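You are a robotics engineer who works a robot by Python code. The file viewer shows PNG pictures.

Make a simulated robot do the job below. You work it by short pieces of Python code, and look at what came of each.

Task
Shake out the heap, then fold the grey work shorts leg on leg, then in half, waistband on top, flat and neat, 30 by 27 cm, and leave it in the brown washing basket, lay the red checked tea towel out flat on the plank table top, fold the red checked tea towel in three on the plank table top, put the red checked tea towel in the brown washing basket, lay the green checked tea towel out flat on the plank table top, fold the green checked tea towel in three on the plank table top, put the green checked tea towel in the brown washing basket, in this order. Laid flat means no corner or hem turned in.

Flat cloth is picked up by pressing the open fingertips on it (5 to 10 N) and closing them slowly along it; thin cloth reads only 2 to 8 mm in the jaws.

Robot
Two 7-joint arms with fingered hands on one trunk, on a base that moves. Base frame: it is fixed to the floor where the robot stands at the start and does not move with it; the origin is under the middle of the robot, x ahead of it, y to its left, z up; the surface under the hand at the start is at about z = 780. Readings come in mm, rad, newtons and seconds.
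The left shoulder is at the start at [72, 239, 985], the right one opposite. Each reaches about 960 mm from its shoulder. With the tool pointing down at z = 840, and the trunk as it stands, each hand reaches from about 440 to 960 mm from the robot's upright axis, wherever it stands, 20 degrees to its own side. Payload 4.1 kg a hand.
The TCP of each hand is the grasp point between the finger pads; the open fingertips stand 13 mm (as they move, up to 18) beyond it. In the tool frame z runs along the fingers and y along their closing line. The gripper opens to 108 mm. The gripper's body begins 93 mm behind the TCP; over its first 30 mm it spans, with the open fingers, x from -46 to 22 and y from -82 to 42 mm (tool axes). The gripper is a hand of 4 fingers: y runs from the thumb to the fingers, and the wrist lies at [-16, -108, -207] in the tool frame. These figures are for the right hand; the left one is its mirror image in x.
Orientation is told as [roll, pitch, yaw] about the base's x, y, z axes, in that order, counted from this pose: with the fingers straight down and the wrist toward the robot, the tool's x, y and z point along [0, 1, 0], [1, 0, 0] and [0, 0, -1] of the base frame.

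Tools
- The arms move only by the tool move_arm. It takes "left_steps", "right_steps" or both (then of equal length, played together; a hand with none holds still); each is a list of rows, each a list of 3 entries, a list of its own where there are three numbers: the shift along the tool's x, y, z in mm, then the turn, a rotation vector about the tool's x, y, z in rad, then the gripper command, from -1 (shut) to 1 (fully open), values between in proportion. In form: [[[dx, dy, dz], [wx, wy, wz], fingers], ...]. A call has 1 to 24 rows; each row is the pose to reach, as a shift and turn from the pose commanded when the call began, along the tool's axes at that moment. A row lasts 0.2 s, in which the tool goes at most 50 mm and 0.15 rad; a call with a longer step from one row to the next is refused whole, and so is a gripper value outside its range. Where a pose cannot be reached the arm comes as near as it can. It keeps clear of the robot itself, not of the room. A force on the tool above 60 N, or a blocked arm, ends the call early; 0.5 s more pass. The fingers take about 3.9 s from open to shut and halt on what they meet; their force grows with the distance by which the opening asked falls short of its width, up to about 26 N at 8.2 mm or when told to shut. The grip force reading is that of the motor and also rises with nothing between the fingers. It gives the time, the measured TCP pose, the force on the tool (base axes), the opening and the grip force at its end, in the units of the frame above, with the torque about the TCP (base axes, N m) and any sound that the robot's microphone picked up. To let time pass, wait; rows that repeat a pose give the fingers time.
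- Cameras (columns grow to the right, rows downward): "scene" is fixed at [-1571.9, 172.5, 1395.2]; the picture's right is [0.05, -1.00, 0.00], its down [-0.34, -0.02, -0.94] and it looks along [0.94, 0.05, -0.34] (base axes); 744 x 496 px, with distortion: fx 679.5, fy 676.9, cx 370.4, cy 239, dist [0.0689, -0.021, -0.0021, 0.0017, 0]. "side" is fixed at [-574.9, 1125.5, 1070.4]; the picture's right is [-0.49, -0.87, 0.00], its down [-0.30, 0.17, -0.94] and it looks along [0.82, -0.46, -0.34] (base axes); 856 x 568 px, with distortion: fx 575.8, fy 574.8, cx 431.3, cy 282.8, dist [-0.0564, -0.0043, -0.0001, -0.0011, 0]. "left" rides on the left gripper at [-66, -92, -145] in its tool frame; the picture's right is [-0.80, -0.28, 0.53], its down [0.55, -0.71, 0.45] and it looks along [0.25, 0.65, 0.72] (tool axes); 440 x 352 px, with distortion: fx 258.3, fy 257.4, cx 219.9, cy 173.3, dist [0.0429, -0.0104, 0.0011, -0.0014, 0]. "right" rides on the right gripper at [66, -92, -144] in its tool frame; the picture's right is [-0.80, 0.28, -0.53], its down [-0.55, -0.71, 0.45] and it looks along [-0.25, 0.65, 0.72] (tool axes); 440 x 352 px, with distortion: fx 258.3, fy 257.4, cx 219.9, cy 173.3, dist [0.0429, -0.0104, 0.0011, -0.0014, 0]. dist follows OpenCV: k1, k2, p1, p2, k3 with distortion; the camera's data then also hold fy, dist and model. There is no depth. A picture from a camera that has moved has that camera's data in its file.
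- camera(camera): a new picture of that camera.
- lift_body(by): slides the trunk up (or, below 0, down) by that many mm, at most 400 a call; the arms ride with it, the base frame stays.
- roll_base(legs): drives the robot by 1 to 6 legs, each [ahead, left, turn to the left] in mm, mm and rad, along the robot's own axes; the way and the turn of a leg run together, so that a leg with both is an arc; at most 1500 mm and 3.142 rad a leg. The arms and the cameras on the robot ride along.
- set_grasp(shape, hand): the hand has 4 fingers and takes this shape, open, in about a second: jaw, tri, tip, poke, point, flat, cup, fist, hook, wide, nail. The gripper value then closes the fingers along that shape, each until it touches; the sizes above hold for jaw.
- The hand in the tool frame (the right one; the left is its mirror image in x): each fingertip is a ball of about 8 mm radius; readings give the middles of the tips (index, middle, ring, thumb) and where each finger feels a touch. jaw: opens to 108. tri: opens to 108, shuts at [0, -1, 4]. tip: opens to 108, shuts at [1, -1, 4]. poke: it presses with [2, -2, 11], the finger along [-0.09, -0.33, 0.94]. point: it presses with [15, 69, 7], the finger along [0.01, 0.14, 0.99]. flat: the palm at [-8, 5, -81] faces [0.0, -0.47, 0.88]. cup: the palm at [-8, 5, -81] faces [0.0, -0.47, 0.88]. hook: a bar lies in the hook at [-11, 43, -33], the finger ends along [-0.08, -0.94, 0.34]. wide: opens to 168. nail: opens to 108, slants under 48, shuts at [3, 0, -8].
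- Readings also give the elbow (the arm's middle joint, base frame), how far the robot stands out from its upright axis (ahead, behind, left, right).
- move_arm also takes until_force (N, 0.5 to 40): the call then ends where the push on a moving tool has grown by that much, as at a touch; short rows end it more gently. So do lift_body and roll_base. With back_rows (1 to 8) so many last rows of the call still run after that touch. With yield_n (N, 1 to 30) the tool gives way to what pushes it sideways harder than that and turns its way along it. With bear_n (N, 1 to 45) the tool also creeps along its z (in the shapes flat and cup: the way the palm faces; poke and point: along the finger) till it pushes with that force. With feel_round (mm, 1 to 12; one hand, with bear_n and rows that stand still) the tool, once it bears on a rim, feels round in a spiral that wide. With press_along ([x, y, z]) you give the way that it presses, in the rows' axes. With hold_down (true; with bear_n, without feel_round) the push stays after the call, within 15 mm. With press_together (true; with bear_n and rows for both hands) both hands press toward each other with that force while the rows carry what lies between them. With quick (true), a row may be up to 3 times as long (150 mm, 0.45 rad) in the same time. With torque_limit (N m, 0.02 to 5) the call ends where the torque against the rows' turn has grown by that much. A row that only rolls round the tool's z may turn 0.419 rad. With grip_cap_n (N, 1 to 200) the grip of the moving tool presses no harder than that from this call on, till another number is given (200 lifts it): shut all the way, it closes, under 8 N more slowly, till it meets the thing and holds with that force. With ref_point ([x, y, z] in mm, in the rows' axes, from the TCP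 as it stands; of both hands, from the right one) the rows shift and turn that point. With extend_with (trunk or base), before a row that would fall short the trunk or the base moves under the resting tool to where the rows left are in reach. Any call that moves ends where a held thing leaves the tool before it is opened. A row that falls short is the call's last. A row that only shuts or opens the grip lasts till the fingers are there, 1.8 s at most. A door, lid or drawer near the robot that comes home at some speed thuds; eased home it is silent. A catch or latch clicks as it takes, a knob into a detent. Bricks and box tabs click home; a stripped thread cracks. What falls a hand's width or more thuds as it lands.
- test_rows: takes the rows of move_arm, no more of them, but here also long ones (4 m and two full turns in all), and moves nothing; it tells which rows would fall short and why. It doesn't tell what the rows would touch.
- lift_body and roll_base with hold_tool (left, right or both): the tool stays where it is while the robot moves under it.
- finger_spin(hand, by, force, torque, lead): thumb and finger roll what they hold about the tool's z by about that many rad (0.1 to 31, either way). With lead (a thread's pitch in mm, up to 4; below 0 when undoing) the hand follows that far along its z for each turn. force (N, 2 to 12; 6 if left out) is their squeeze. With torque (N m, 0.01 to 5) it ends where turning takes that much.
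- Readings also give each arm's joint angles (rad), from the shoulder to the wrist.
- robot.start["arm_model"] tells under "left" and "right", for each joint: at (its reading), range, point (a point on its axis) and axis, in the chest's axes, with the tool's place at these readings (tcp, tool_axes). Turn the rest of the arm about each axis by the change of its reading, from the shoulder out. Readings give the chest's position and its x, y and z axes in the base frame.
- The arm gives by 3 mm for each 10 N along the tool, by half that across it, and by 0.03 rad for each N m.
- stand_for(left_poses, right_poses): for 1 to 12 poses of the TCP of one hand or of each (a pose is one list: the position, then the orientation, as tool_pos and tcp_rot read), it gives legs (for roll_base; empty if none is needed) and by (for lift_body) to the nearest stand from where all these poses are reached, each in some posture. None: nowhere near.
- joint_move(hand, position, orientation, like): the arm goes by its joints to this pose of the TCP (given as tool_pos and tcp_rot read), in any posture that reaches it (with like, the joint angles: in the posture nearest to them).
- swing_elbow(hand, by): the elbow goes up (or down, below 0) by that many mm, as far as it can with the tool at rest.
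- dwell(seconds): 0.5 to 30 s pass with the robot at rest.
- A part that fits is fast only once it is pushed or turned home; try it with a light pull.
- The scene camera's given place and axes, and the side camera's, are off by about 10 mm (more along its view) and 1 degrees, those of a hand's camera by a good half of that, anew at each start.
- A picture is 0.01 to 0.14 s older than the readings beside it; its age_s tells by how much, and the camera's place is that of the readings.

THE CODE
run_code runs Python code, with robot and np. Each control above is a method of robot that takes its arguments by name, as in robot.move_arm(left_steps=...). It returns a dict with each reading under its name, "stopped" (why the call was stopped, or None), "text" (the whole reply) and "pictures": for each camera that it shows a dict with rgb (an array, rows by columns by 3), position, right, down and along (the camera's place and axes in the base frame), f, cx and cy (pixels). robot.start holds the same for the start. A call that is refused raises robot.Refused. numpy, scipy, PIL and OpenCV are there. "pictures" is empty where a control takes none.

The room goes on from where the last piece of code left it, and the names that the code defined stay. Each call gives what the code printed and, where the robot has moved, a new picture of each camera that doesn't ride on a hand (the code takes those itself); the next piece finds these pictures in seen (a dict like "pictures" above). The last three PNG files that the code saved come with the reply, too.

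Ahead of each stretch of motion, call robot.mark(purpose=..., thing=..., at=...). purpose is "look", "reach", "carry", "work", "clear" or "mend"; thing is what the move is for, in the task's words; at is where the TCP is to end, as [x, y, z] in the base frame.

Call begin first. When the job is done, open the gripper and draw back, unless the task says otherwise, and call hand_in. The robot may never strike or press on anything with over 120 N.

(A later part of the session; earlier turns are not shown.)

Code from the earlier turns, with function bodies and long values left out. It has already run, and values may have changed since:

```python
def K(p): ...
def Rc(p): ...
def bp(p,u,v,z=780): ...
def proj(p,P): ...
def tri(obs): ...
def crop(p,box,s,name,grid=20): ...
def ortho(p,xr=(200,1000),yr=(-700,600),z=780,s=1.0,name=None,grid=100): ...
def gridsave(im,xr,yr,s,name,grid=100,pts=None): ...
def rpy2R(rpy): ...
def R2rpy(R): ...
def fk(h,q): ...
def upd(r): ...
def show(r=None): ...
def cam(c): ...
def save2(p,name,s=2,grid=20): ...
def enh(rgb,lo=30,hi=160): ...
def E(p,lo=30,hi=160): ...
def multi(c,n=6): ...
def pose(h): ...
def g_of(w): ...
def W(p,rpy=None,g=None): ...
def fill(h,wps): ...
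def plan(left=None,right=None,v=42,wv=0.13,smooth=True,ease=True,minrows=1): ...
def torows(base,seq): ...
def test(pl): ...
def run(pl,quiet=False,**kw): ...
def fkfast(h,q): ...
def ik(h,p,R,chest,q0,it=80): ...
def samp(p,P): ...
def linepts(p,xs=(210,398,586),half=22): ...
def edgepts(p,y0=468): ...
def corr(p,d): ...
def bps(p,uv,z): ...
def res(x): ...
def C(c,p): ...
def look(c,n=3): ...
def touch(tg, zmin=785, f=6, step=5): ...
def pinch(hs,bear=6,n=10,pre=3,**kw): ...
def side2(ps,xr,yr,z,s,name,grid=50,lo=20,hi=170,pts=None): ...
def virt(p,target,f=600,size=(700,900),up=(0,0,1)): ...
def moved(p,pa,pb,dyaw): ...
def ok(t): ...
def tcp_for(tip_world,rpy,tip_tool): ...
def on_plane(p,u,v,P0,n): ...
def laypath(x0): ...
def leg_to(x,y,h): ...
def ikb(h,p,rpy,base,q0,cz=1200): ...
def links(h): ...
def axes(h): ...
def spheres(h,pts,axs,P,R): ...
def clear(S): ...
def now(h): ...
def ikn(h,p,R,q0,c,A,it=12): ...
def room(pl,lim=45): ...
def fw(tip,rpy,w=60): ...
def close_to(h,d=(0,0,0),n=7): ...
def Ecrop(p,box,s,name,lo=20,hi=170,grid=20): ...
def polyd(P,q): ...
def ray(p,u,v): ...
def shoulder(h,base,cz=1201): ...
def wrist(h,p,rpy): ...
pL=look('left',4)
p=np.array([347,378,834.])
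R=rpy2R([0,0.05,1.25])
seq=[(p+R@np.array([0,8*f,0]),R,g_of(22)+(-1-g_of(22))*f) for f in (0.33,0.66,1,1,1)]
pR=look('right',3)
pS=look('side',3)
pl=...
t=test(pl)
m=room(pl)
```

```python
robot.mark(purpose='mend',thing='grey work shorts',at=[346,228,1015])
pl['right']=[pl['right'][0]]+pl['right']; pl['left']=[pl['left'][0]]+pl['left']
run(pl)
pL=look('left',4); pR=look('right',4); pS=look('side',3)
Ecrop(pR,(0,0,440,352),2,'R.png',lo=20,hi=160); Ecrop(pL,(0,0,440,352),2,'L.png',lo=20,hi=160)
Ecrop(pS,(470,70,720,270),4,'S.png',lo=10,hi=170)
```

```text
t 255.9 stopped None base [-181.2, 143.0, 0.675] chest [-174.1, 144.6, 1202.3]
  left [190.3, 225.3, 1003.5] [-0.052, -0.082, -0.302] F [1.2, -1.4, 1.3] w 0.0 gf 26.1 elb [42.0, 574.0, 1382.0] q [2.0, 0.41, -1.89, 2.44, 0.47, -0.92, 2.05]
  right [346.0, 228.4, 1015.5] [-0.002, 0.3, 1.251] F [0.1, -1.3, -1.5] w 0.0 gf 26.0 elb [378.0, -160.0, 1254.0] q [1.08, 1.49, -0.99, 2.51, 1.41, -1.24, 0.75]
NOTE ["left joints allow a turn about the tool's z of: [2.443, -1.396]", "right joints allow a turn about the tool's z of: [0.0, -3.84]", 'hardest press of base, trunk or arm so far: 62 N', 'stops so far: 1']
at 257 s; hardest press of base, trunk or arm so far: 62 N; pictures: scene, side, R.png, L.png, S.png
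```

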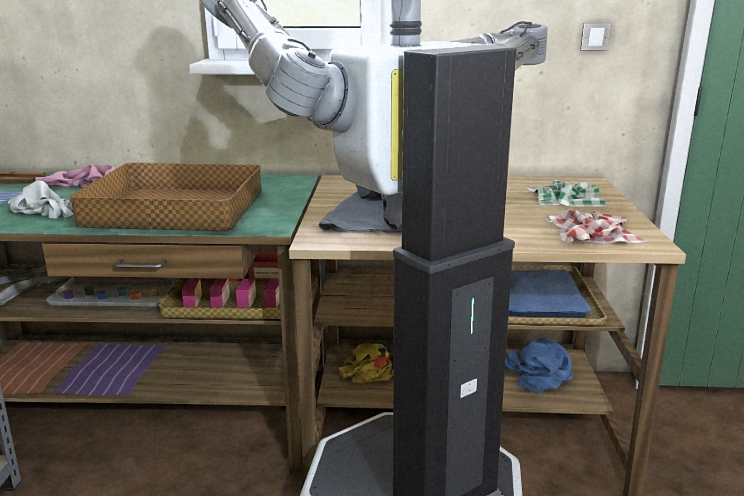

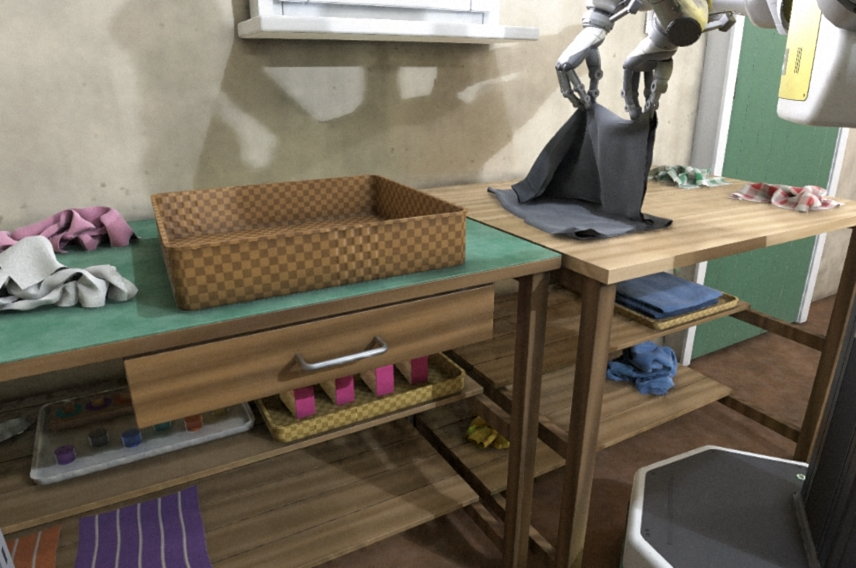

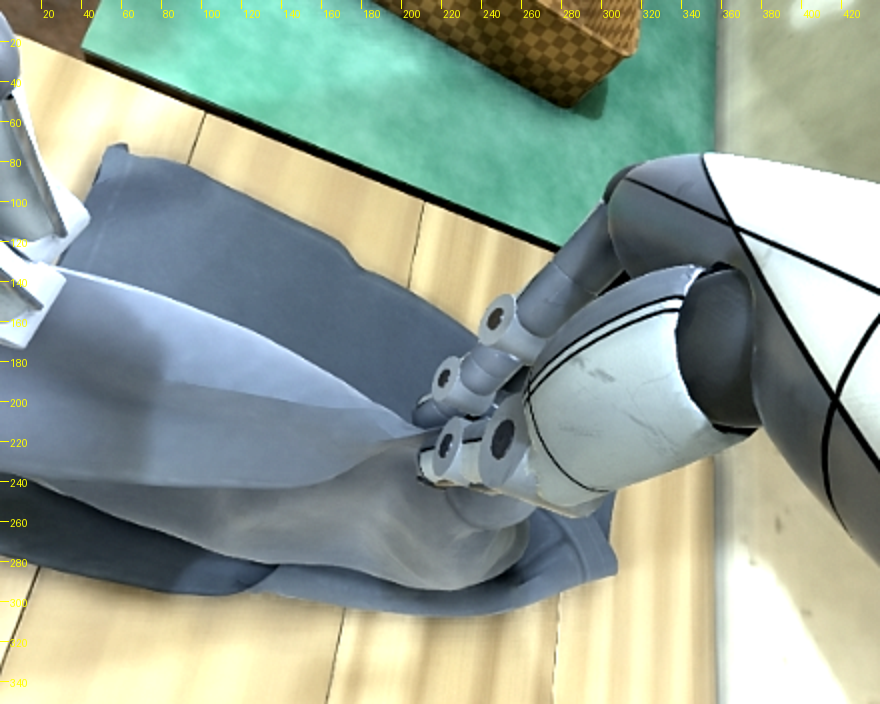

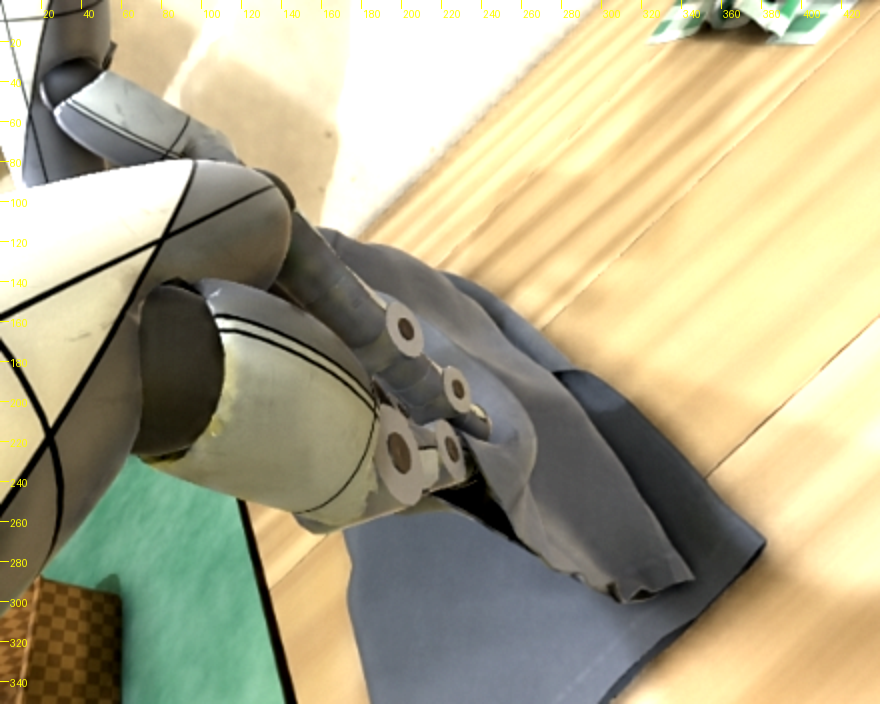

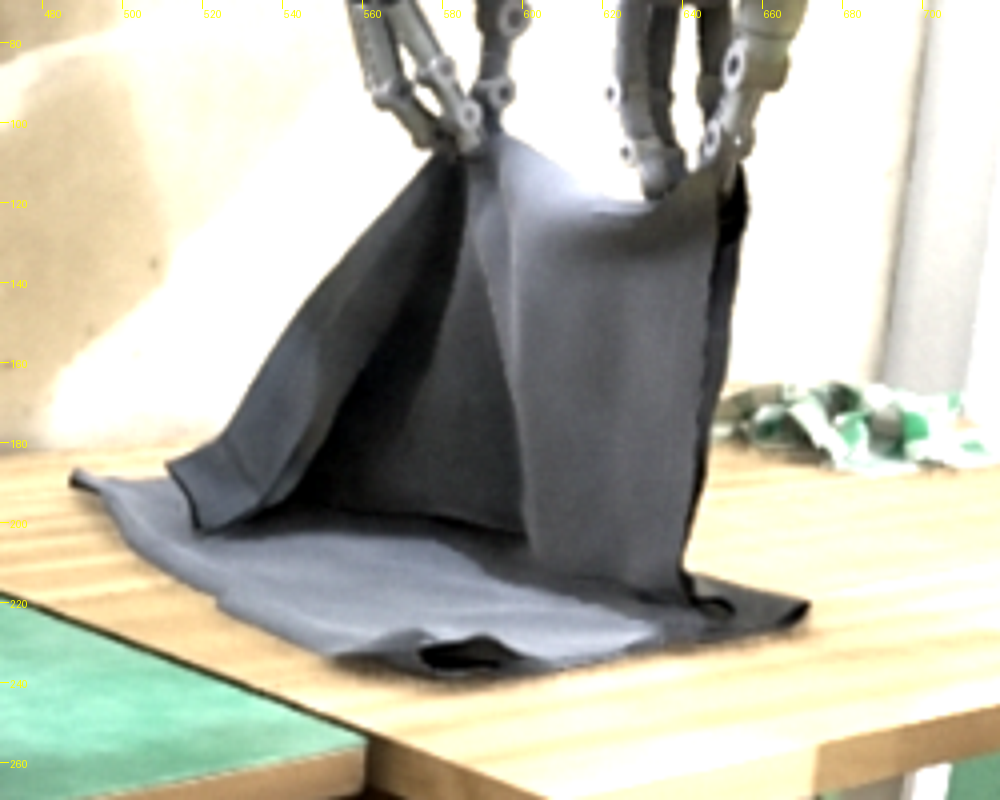

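```python
print('top inner hem',tri([(pL,346,289),(pS,652,222)]))
print('bot inner hem',tri([(pL,382,270),(pS,671,221)]))
print('crotch',tri([(pL,277,186),(pR,137,283)]))
ortho(E(pR,30,150),(130,700),(50,450),795,1.8,'O.png',50)
Ecrop(pR,(0,180,330,330),4,'R.png',lo=40,hi=150)
for uv in [(512,185),(519,201),(540,195)]: print(uv,bp(pS,*uv,795).round(),bp(pS,*uv,815).round())
```

```text
top inner hem (array([172.26607353, 193.63265542, 795.77584621]), [4.881988478875387, 4.881988478875426])
bot inner hem (array([161.54299972, 150.61608818, 795.74877491]), [4.095470634387213, 4.09547063438718])
crotch (array([335.39085212, 151.69328151, 797.97867554]), [0.33359751754910755, 0.3335975175490683])
(512, 185) [645. 192. 795.] [557. 259. 815.]
(519, 201) [471. 302. 795.] [395. 362. 815.]
(540, 195) [504. 213. 795.] [425. 280. 815.]
at 257 s; hardest press of base, trunk or arm so far: 62 N; pictures: O.png, R.png
```

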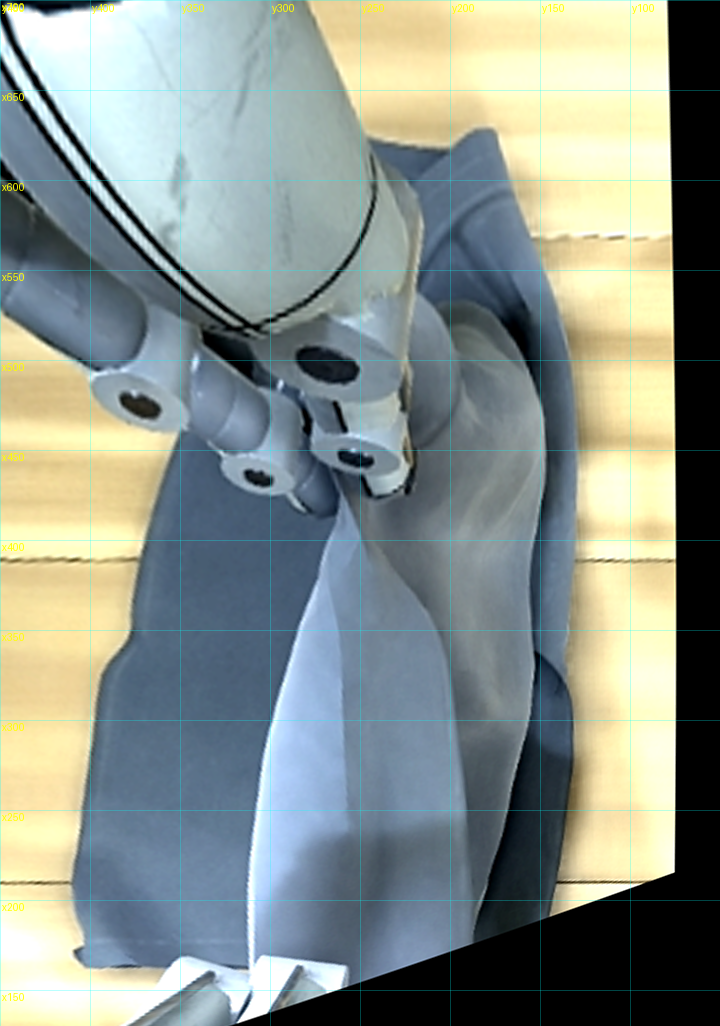

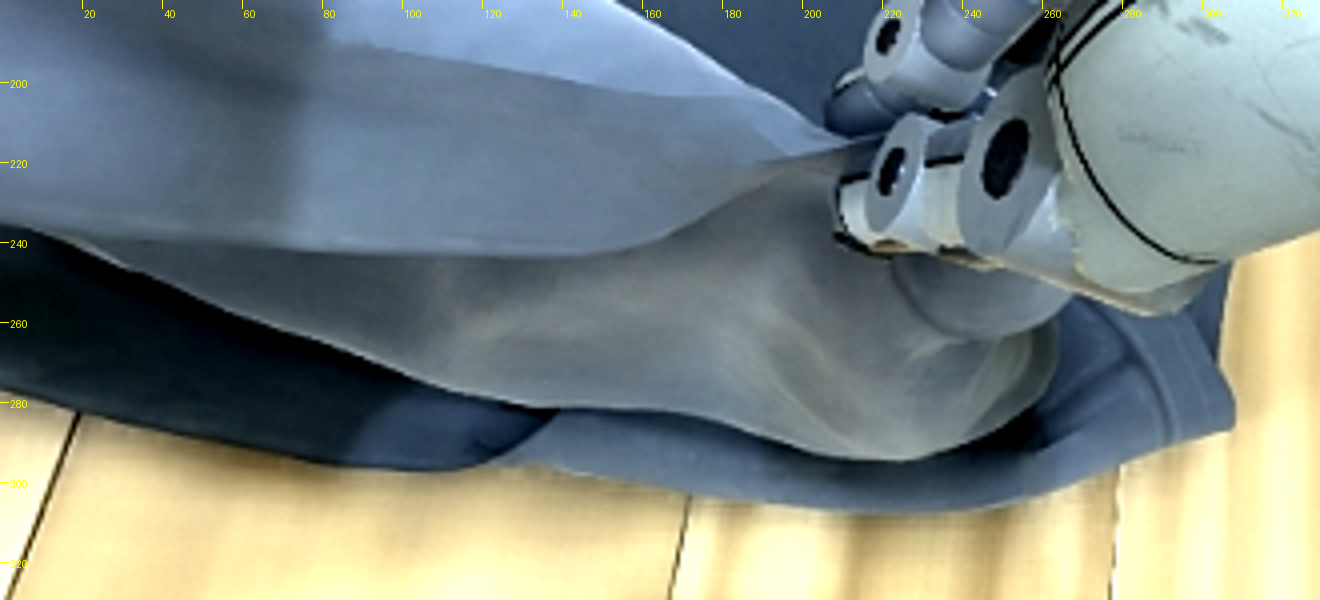

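```python
pl=plan(left=[W([192,225,1008],[0,0.1,0.4],-1),W([194,228,1012],[0,0.35,1.0],-1)],
        right=[W([346,230,1015],[0,0.45,1.25],-1),W([346,234,1015],[0,0.6,1.25],-1)],v=25,wv=0.13)
t=test(pl); m=room(pl); print(ok(t),m)
if ok(t) and m>10:
    robot.mark(purpose='mend',thing='grey work shorts',at=[194,228,1012])
    run(pl)
    pL=look('left',4); pR=look('right',4); pS=look('side',3)
    Ecrop(pR,(0,0,440,352),2,'R.png',lo=20,hi=160); Ecrop(pL,(0,0,440,352),2,'L.png',lo=20,hi=160)
    Ecrop(pS,(470,70,720,270),4,'S.png',lo=10,hi=170)
```

```text
TEST 12 rows: every row is in reach
left fingertips at the last pose, as now bent (base frame): [[203.0, 224.0, 1006.0], [182.0, 233.0, 1008.0], [171.0, 242.0, 1012.0], [192.0, 222.0, 1010.0]]
right fingertips at the last pose, as now bent (base frame): [[337.0, 237.0, 1010.0], [353.0, 233.0, 1008.0], [372.0, 226.0, 1014.0], [342.0, 224.0, 1017.0]]
ROOM left {} end q [ 2.17  0.25 -1.62  2.2   1.67 -1.18  2.64]
ROOM right {} end q [ 1.23  1.29 -1.07  2.32  1.63 -1.53  0.73]
True 152
t 259.8 stopped None base [-181.2, 143.0, 0.675] chest [-173.5, 144.5, 1202.4]
  left [195.4, 227.6, 1012.7] [-0.002, 0.347, 1.0] F [7.8, -3.1, 0.4] w 0.0 gf 26.2 elb [62.0, 485.0, 1427.0] q [2.18, 0.25, -1.61, 2.19, 1.67, -1.19, 2.65]
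  right [345.6, 234.2, 1014.3] [0.003, 0.6, 1.248] F [-4.0, -2.8, -0.6] w 0.0 gf 25.7 elb [408.0, -87.0, 1248.0] q [1.23, 1.3, -1.07, 2.34, 1.63, -1.52, 0.73]
NOTE ["left joints allow a turn about the tool's z of: [3.491, -0.524]", "right joints allow a turn about the tool's z of: [2.793, -3.491]", 'hardest press of base, trunk or arm so far: 62 N', 'stops so far: 1']
at 260 s; hardest press of base, trunk or arm so far: 62 N; pictures: scene, side, R.png, L.png, S.png
```

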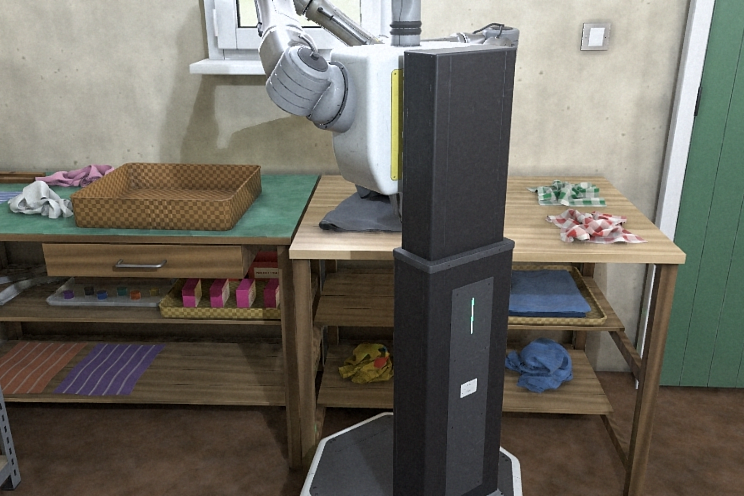

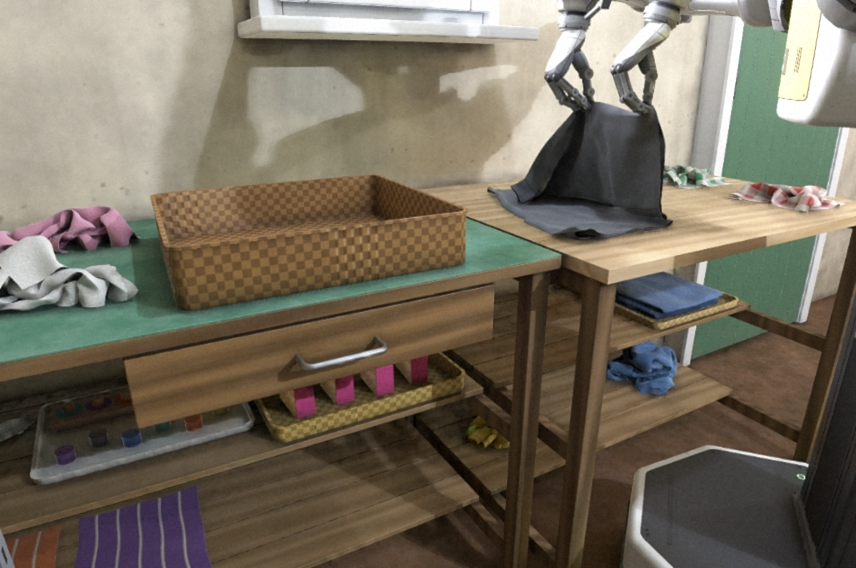

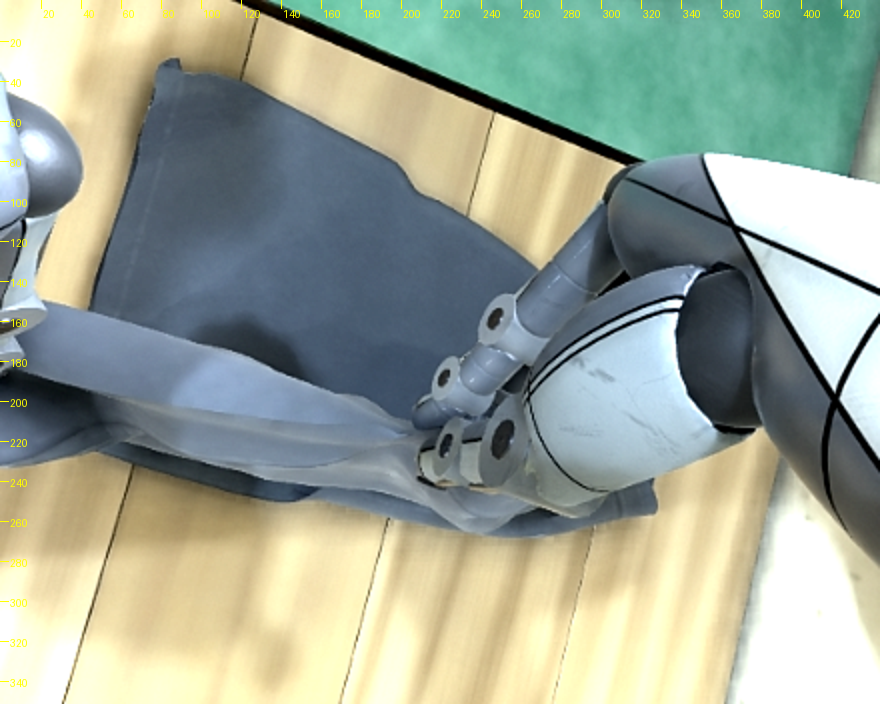

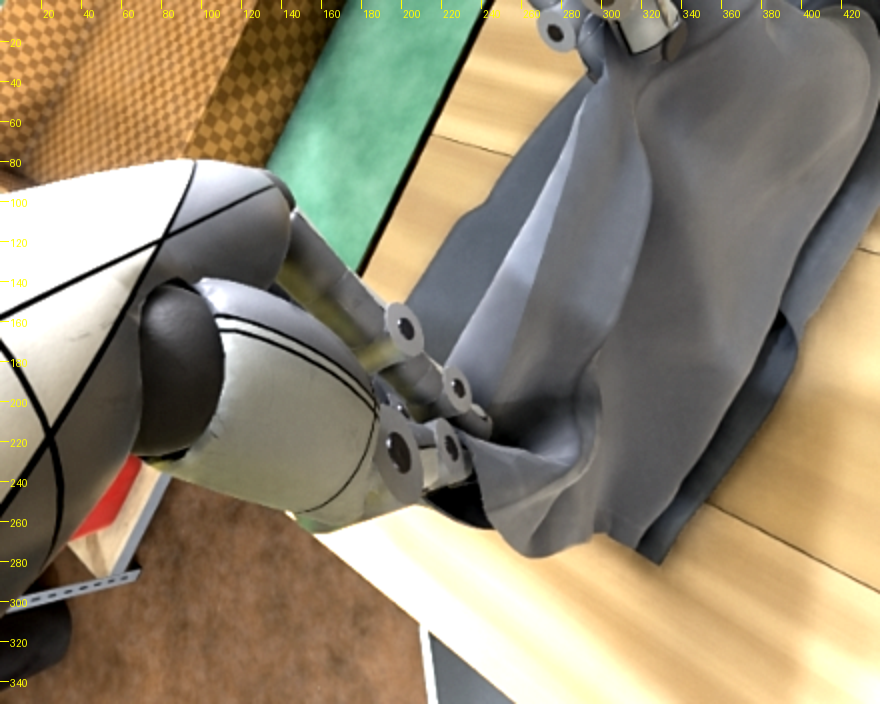

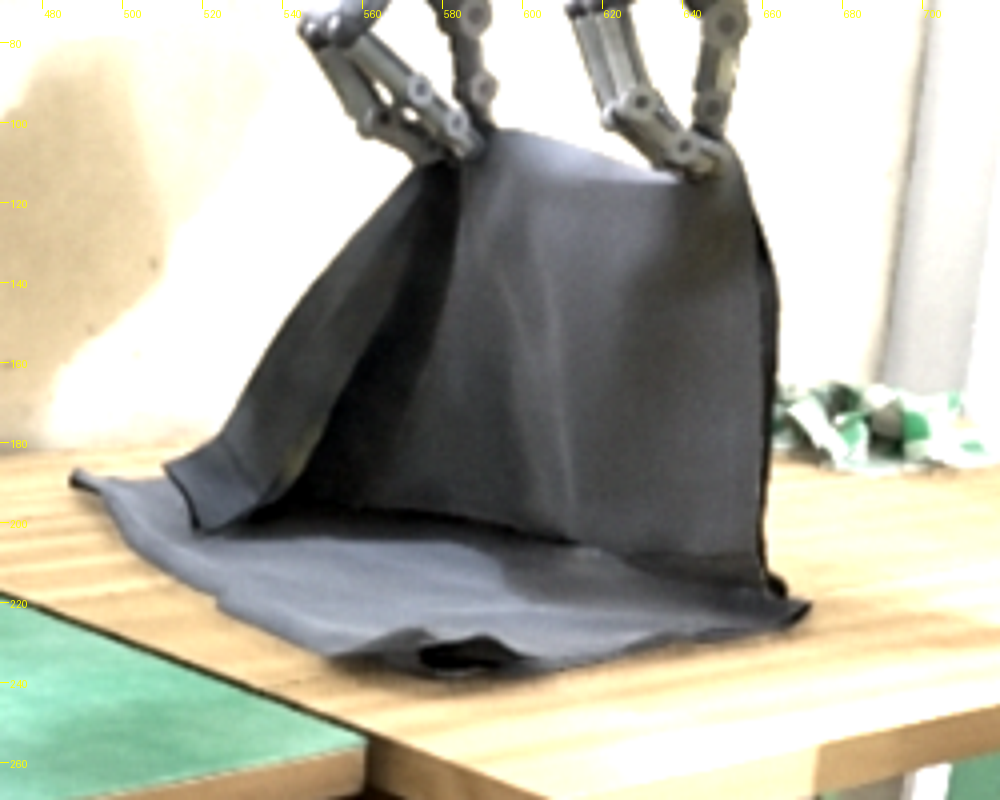

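```python
R=rpy2R([0,0.35,1.0]); p=np.array([194,228,1012.])
seq=[(p+[3,0,0],R,g_of(12)),(p+[3,0,2],R,g_of(24)),(p+[2,0,12],R,g_of(32)),(p+[0,0,30],R,g_of(36)),(p+[0,0,45],R,g_of(40))]
pl={'left':seq}
t=test(pl); print(ok(t))
robot.mark(purpose='mend',thing='grey work shorts',at=[194,228,1057])
run(pl)
pL=look('left',4); pR=look('right',4); pS=look('side',3)
Ecrop(pR,(0,0,440,352),2,'R.png',lo=20,hi=160); Ecrop(pL,(0,0,440,352),2,'L.png',lo=20,hi=160)
Ecrop(pS,(470,70,720,270),4,'S.png',lo=10,hi=170)
```

```text
TEST 5 rows: every row is in reach
left fingertips at the last pose, as now bent (base frame): [[202.0, 224.0, 1050.0], [180.0, 233.0, 1052.0], [169.0, 242.0, 1056.0], [191.0, 222.0, 1055.0]]
True
t 261.7 stopped None base [-181.2, 143.0, 0.675] chest [-173.8, 144.4, 1202.4]
  left [192.9, 227.8, 1056.0] [0.002, 0.349, 0.998] F [1.2, -2.1, -0.3] w 25.4 gf 0.0 elb [44.0, 491.0, 1450.0] q [2.22, 0.3, -1.53, 2.18, 1.78, -1.24, 2.58]
  right [346.7, 234.0, 1014.2] [0.002, 0.6, 1.248] F [1.2, -3.4, 0.1] w 0.0 gf 25.8 elb [407.0, -88.1, 1248.0] q [1.23, 1.3, -1.07, 2.33, 1.63, -1.52, 0.73]
NOTE ["left joints allow a turn about the tool's z of: [1.745, -0.349]", 'hardest press of base, trunk or arm so far: 62 N', 'stops so far: 1']
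at 263 s; hardest press of base, trunk or arm so far: 62 N; pictures: scene, side, R.png, L.png, S.png
```

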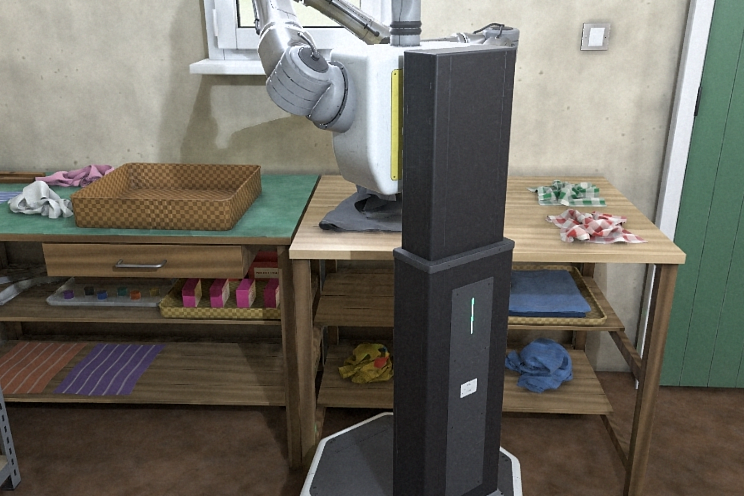

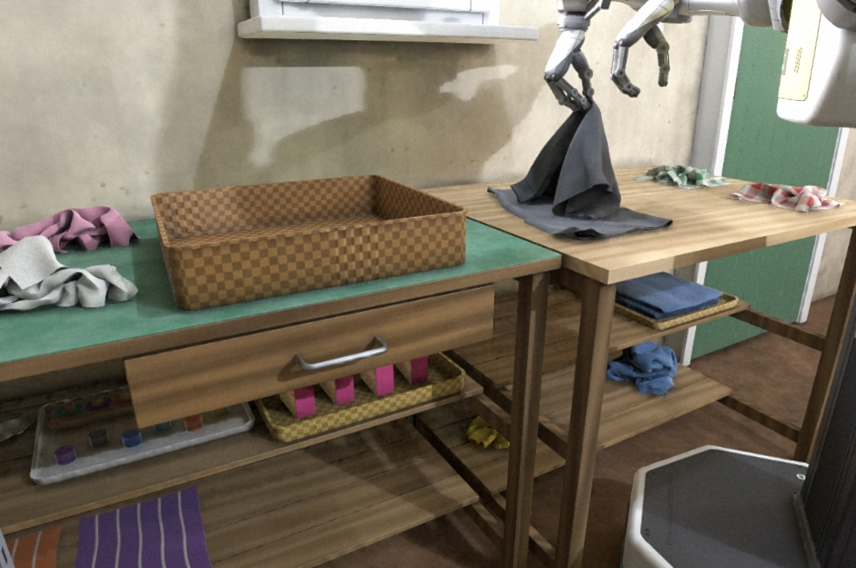

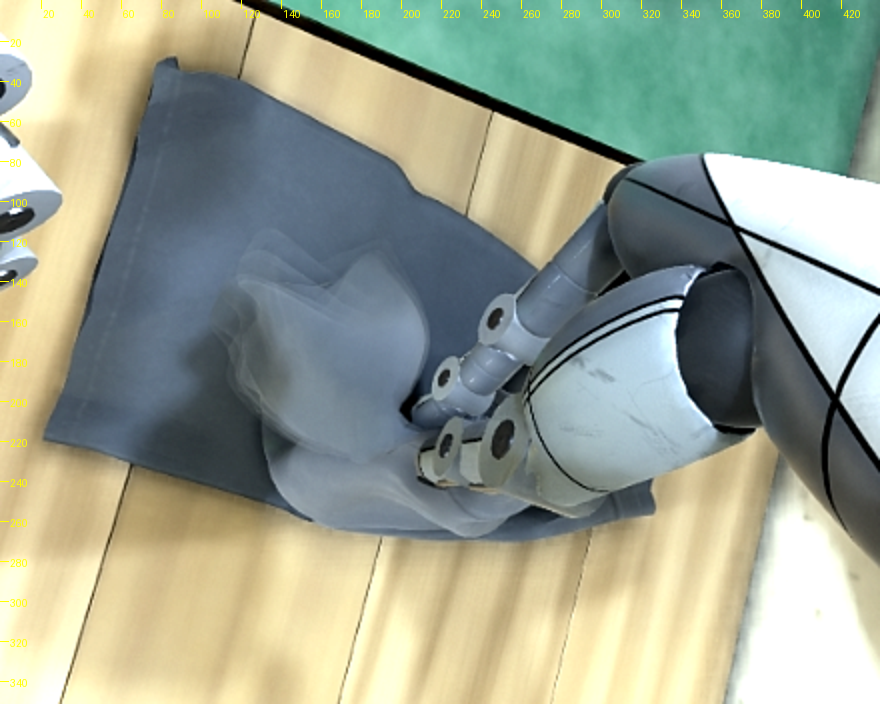

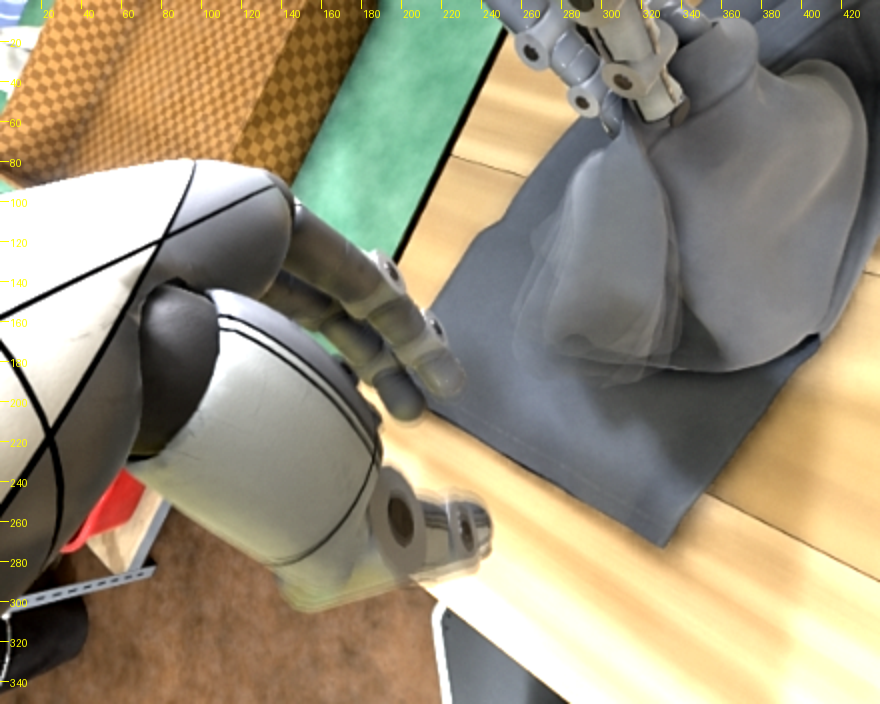

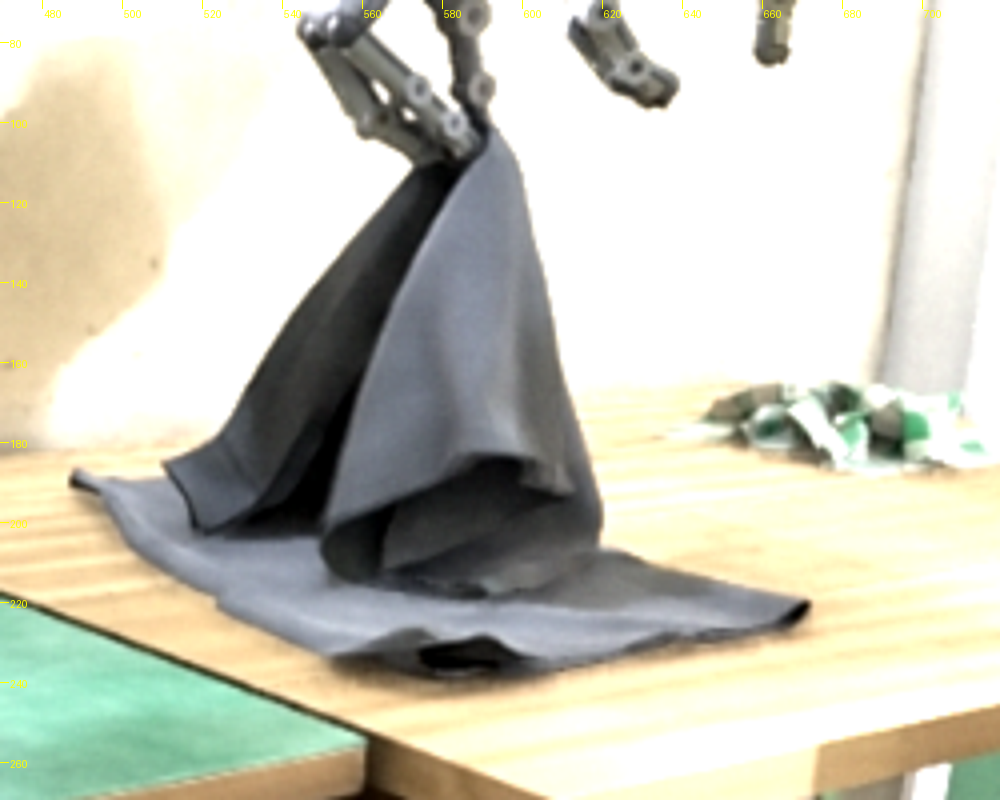

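```python
import time; time.sleep(2.0)
pL=look('left',3); pR=look('right',3); pS=look('side',3)
Ecrop(pR,(80,90,260,280),5,'R.png',lo=50,hi=150,grid=10); Ecrop(pL,(240,40,440,220),5,'L.png',lo=50,hi=150,grid=10)
Ecrop(pS,(530,90,650,230),7,'S.png',lo=10,hi=140,grid=10)
```

```text
at 266 s; hardest press of base, trunk or arm so far: 62 N; pictures: R.png, L.png, S.png
```

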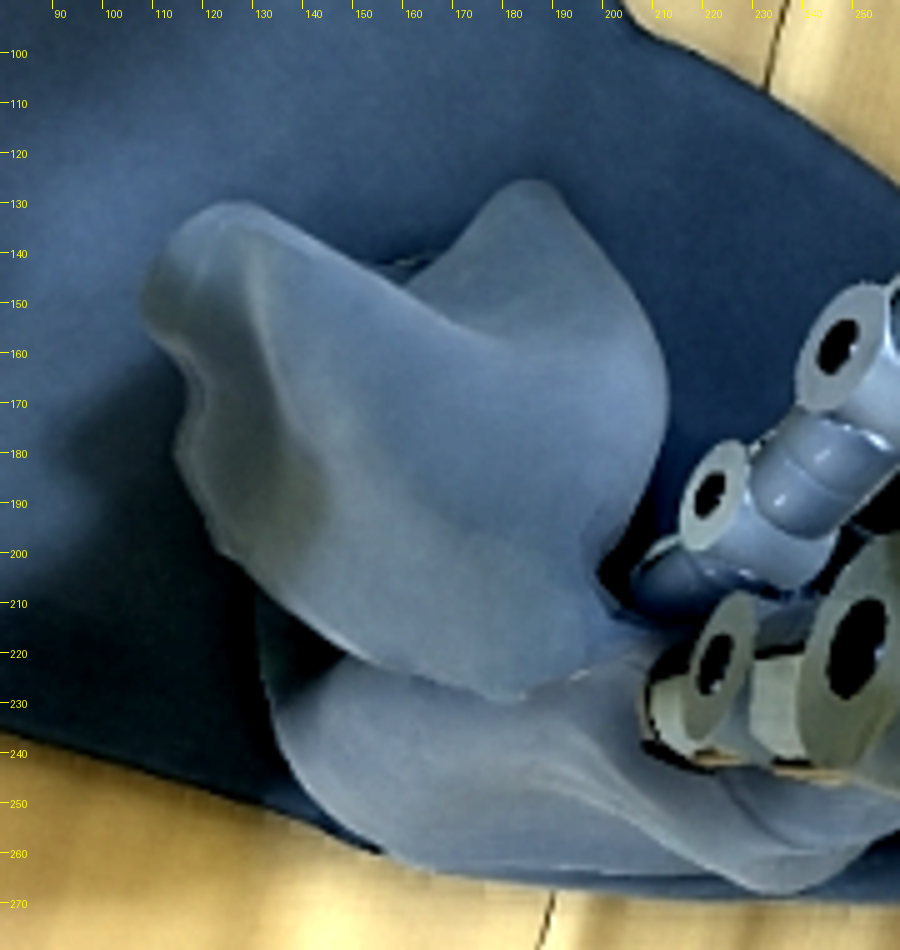

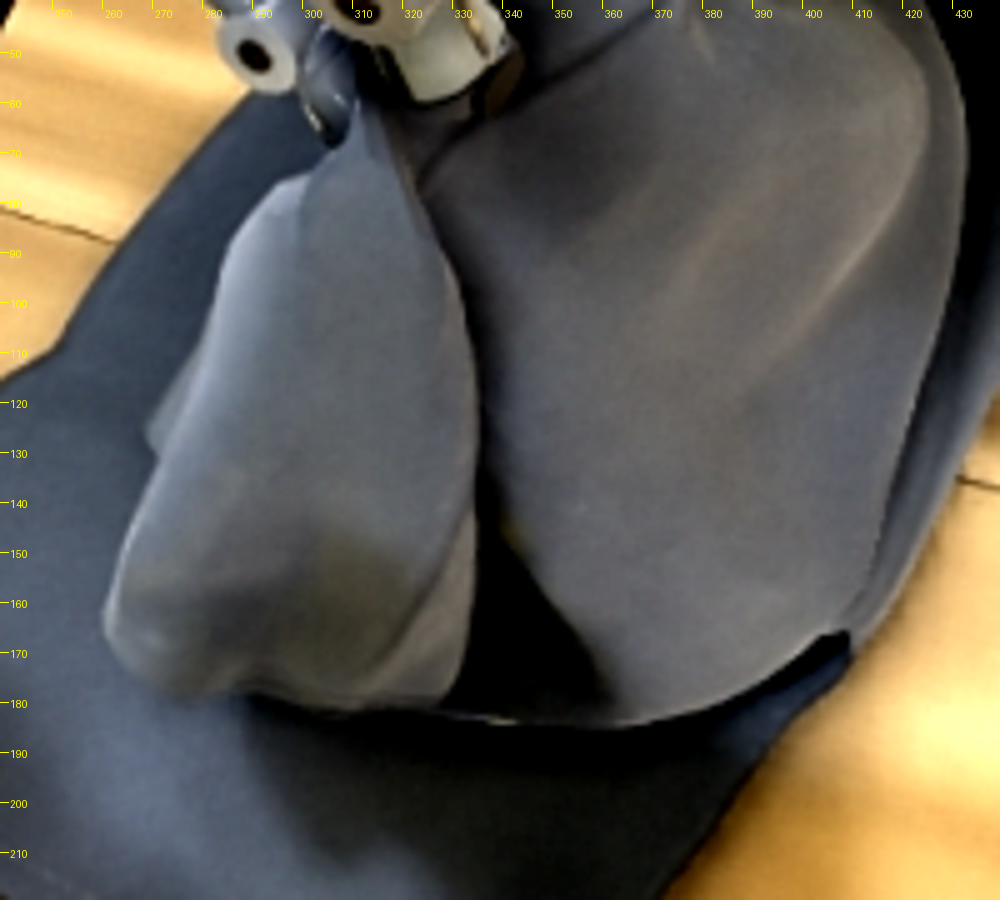

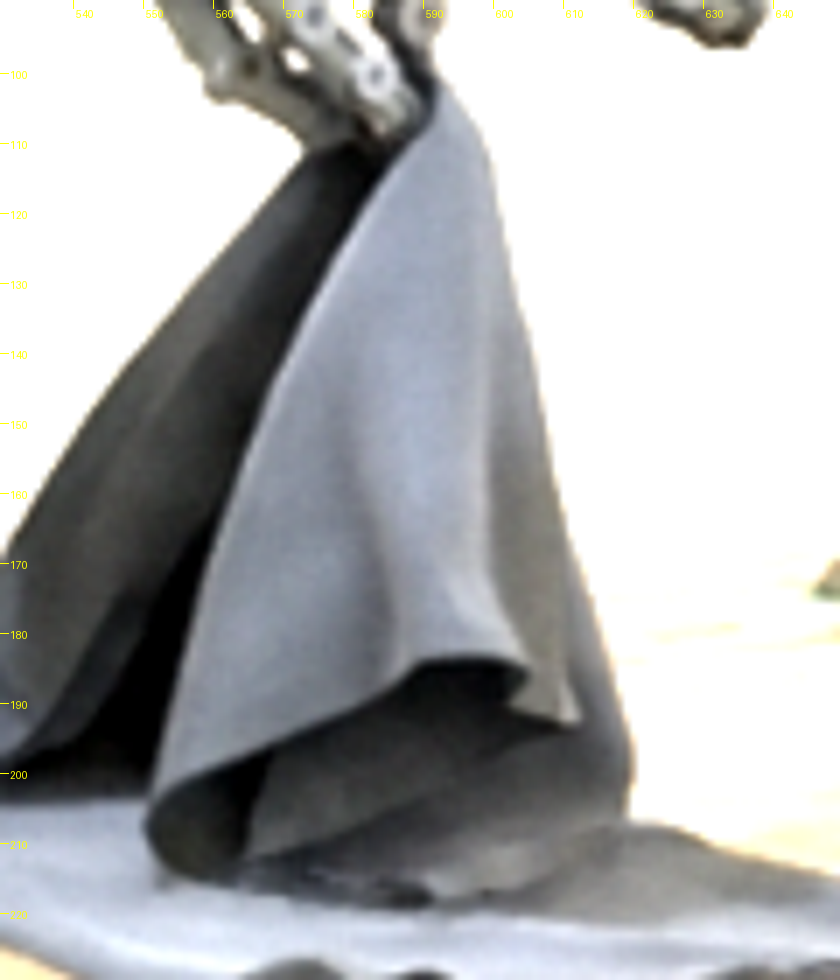

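```python
print('corner',tri([(pL,329,179),(pR,114,181),(pS,612,192)]))
print('corner2',tri([(pL,329,179),(pS,612,192)]), tri([(pR,114,181),(pS,612,192)]))
print('bulge',tri([(pL,262,165),(pR,120,131),(pS,592,183)]))
def match(pa,ptsa,pb,poly,lo=60,hi=700,thr=2.5):
    poly=np.array(poly,float)
    for (u,v) in ptsa:
        o=np.array(pa['position'],float); d=ray(pa,u,v)
        ss=np.arange(lo,hi,1.5); pts=o+ss[:,None]*d
        uv=proj(pb,pts); ds=np.array([polyd(poly,q) for q in uv])
        loc=[i for i in range(1,len(ds)-1) if ds[i]<=ds[i-1] and ds[i]<=ds[i+1] and ds[i]<thr]
        print((u,v),[(pts[i].round().tolist(),uv[i].round().tolist(),round(float(ds[i]),1)) for i in loc])
seamS=[(593,102),(599,113),(602,130),(606,148),(610,170),(611,185),(612,192)]
match(pL,[(322,76),(328,90),(333,106),(335,125),(334,142),(333,160),(329,178)],pS,seamS)
print()
match(pR,[(195,225),(180,229),(165,226),(150,220),(135,209),(123,199),(114,181)],pS,seamS)
```

```text
corner (array([267.19071028, 214.69495968, 842.67906759]), [16.11130631002593, 15.995092112183277, 3.9464034371830072])
corner2 (array([278.86362667, 203.63226366, 839.35045787]), [2.977109636765506, 2.977109636765488]) (array([257.37421373, 227.42784514, 846.05539175]), [2.4767090601324497, 2.4767090601324355])
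bulge (array([254.16298006, 286.28133012, 869.53899363]), [1.5021666043451982, 4.923961415001664, 4.774725272274332])
(322, 76) [([329.0, 224.0, 1008.0], [597.0, 108.0], 0.1)]
(328, 90) [([325.0, 218.0, 995.0], [599.0, 115.0], 0.0)]
(333, 106) [([322.0, 213.0, 972.0], [601.0, 126.0], 0.1)]
(335, 125) [([315.0, 208.0, 945.0], [604.0, 140.0], 0.2)]
(334, 142) [([305.0, 206.0, 918.0], [607.0, 153.0], 0.0)]
(333, 160) [([294.0, 203.0, 881.0], [610.0, 172.0], 0.0)]
(329, 178) [([278.0, 202.0, 838.0], [614.0, 193.0], 2.3)]

(195, 225) [([328.0, 222.0, 1006.0], [597.0, 110.0], 0.1)]
(180, 229) [([324.0, 211.0, 974.0], [601.0, 125.0], 0.1)]
(165, 226) [([317.0, 204.0, 939.0], [605.0, 143.0], 0.0)]
(150, 220) [([305.0, 198.0, 896.0], [609.0, 164.0], 0.0)]
(135, 209) [([288.0, 196.0, 837.0], [613.0, 192.0], 0.8)]
(123, 199) []
(114, 181) [([256.0, 226.0, 847.0], [614.0, 192.0], 2.5)]
at 266 s; hardest press of base, trunk or arm so far: 62 N; pictures: none, as the robot has not moved
```

```python
for uv in [(408,167),(385,179),(362,183),(335,183),(290,178)]: print(uv,bp(pL,*uv,797).round())
rp=[0.75,0.0,0.35]; R=rpy2R(rp); print(R.round(2))
G=np.array([296,214,900.]); pre=G-R[:,2]*55
pl=plan(left=[W([215,175,1020],[0.3,0.15,0.7],g_of(36)),W(pre+[-15,-5,12],rp,g_of(32)),W(pre,rp,g_of(32))],v=30)
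t=test(pl); m=room(pl); print(ok(t),m,pre)
pl2={'left':pl['left']+[(pre+R[:,2]*s,R,g_of(32)) for s in (20,40,55)]}
t=test(pl2)
```

```text
(408, 167) [337. 125. 797.]
(385, 179) [311. 142. 797.]
(362, 183) [295. 165. 797.]
(335, 183) [280. 196. 797.]
(290, 178) [260. 259. 797.]
[[-0.25  0.94 -0.23]
 [ 0.69  0.34  0.64]
 [ 0.68  0.   -0.73]]
TEST 11 rows: left hand would fall short: row 5, 6, 7, 8, 9, 10, 11 (row 5: the arm would meet the robot's body; short by 16.0 mm and 0.122 rad; no clear posture reaches the last pose from here; it does with the base -141.0 mm ahead and -141.0 to the left; it does with the tool turned by [-0.489, -0.175, 0.0] rad about the base axes; with extend_with the robot looks for a place from which the rows are in reach)
left fingertips at the last pose, as now bent (base frame): [[336.0, 186.0, 931.0], [330.0, 198.0, 944.0], [328.0, 208.0, 958.0], [281.0, 173.0, 939.0]]
ROOM left {} end q [ 2.27 -0.4  -1.79  1.43  1.55 -1.55  1.67]
False 200 [308.855284   178.78279318 940.24288779]
TEST 14 rows: left hand would fall short: row 5, 6, 7, 8, 9, 10, 11, 12, 13, 14 (row 5: the arm would meet the robot's body; short by 16.0 mm and 0.122 rad; no clear posture reaches the last pose from here; it does with the base -71.0 mm ahead and -71.0 to the left; it does with the tool turned by [-0.262, -0.384, -0.244] rad about the base axes; with extend_with the robot looks for a place from which the rows are in reach)
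left fingertips at the last pose, as now bent (base frame): [[323.0, 221.0, 891.0], [317.0, 233.0, 903.0], [315.0, 243.0, 918.0], [268.0, 208.0, 899.0]]
at 267 s; hardest press of base, trunk or arm so far: 62 N; pictures: scene, side
```

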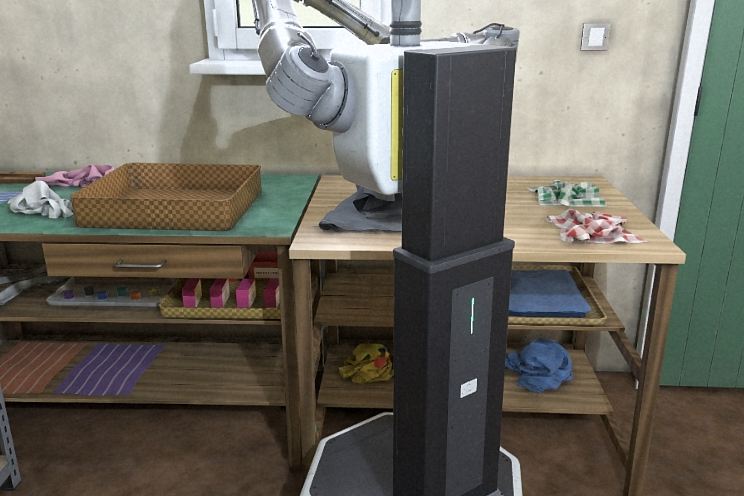

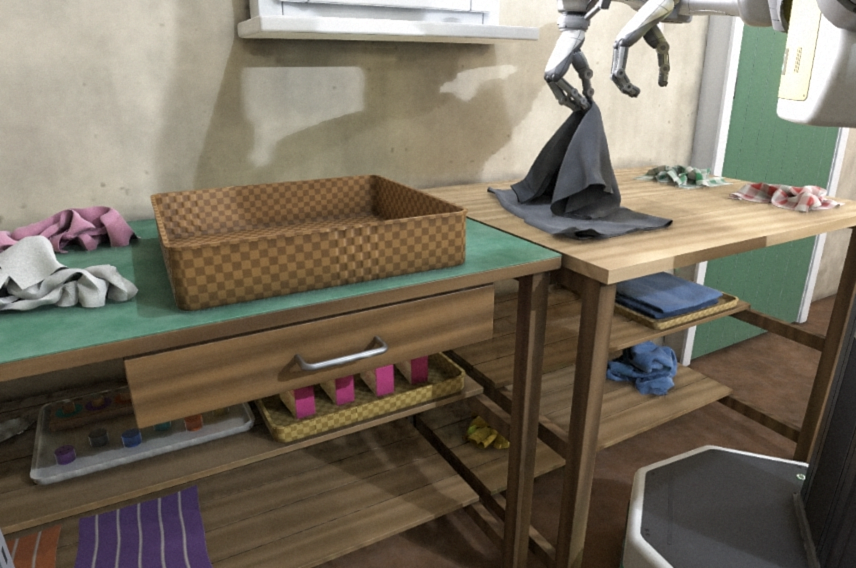

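```python
robot.mark(purpose='reach',thing='grey work shorts',at=[296,214,900])
r=robot.roll_base(legs=[[0,0,-0.42]],hold_tool='right'); upd(r); show()
time.sleep(1.5)
pL=look('left',3); pR=look('right',3); pS=look('side',3)
Ecrop(pR,(80,90,260,280),5,'R.png',lo=50,hi=150,grid=10); Ecrop(pL,(0,0,440,352),2,'L.png',lo=20,hi=170)
Ecrop(pS,(530,90,650,230),7,'S.png',lo=10,hi=140,grid=10)
```

```text
t 272.0 stopped None base [-179.1, 140.4, 0.258] chest [-173.4, 143.7, 1200.9]
  left [194.7, 69.8, 1055.9] [0.002, 0.349, 0.579] F [1.9, -1.3, 1.7] w 38.5 gf 0.1 elb [164.0, 369.0, 1452.0] q [2.23, 0.3, -1.53, 2.18, 1.79, -1.23, 2.58]
  right [346.4, 233.9, 1015.0] [0.005, 0.602, 1.25] F [-0.2, -1.9, -1.9] w 0.0 gf 25.7 elb [353.0, -88.0, 1224.0] q [1.45, 0.7, -1.17, 1.97, 1.58, -1.6, 0.57]
at 272 s; hardest press of base, trunk or arm so far: 62 N; pictures: scene, side, R.png, L.png, S.png
```

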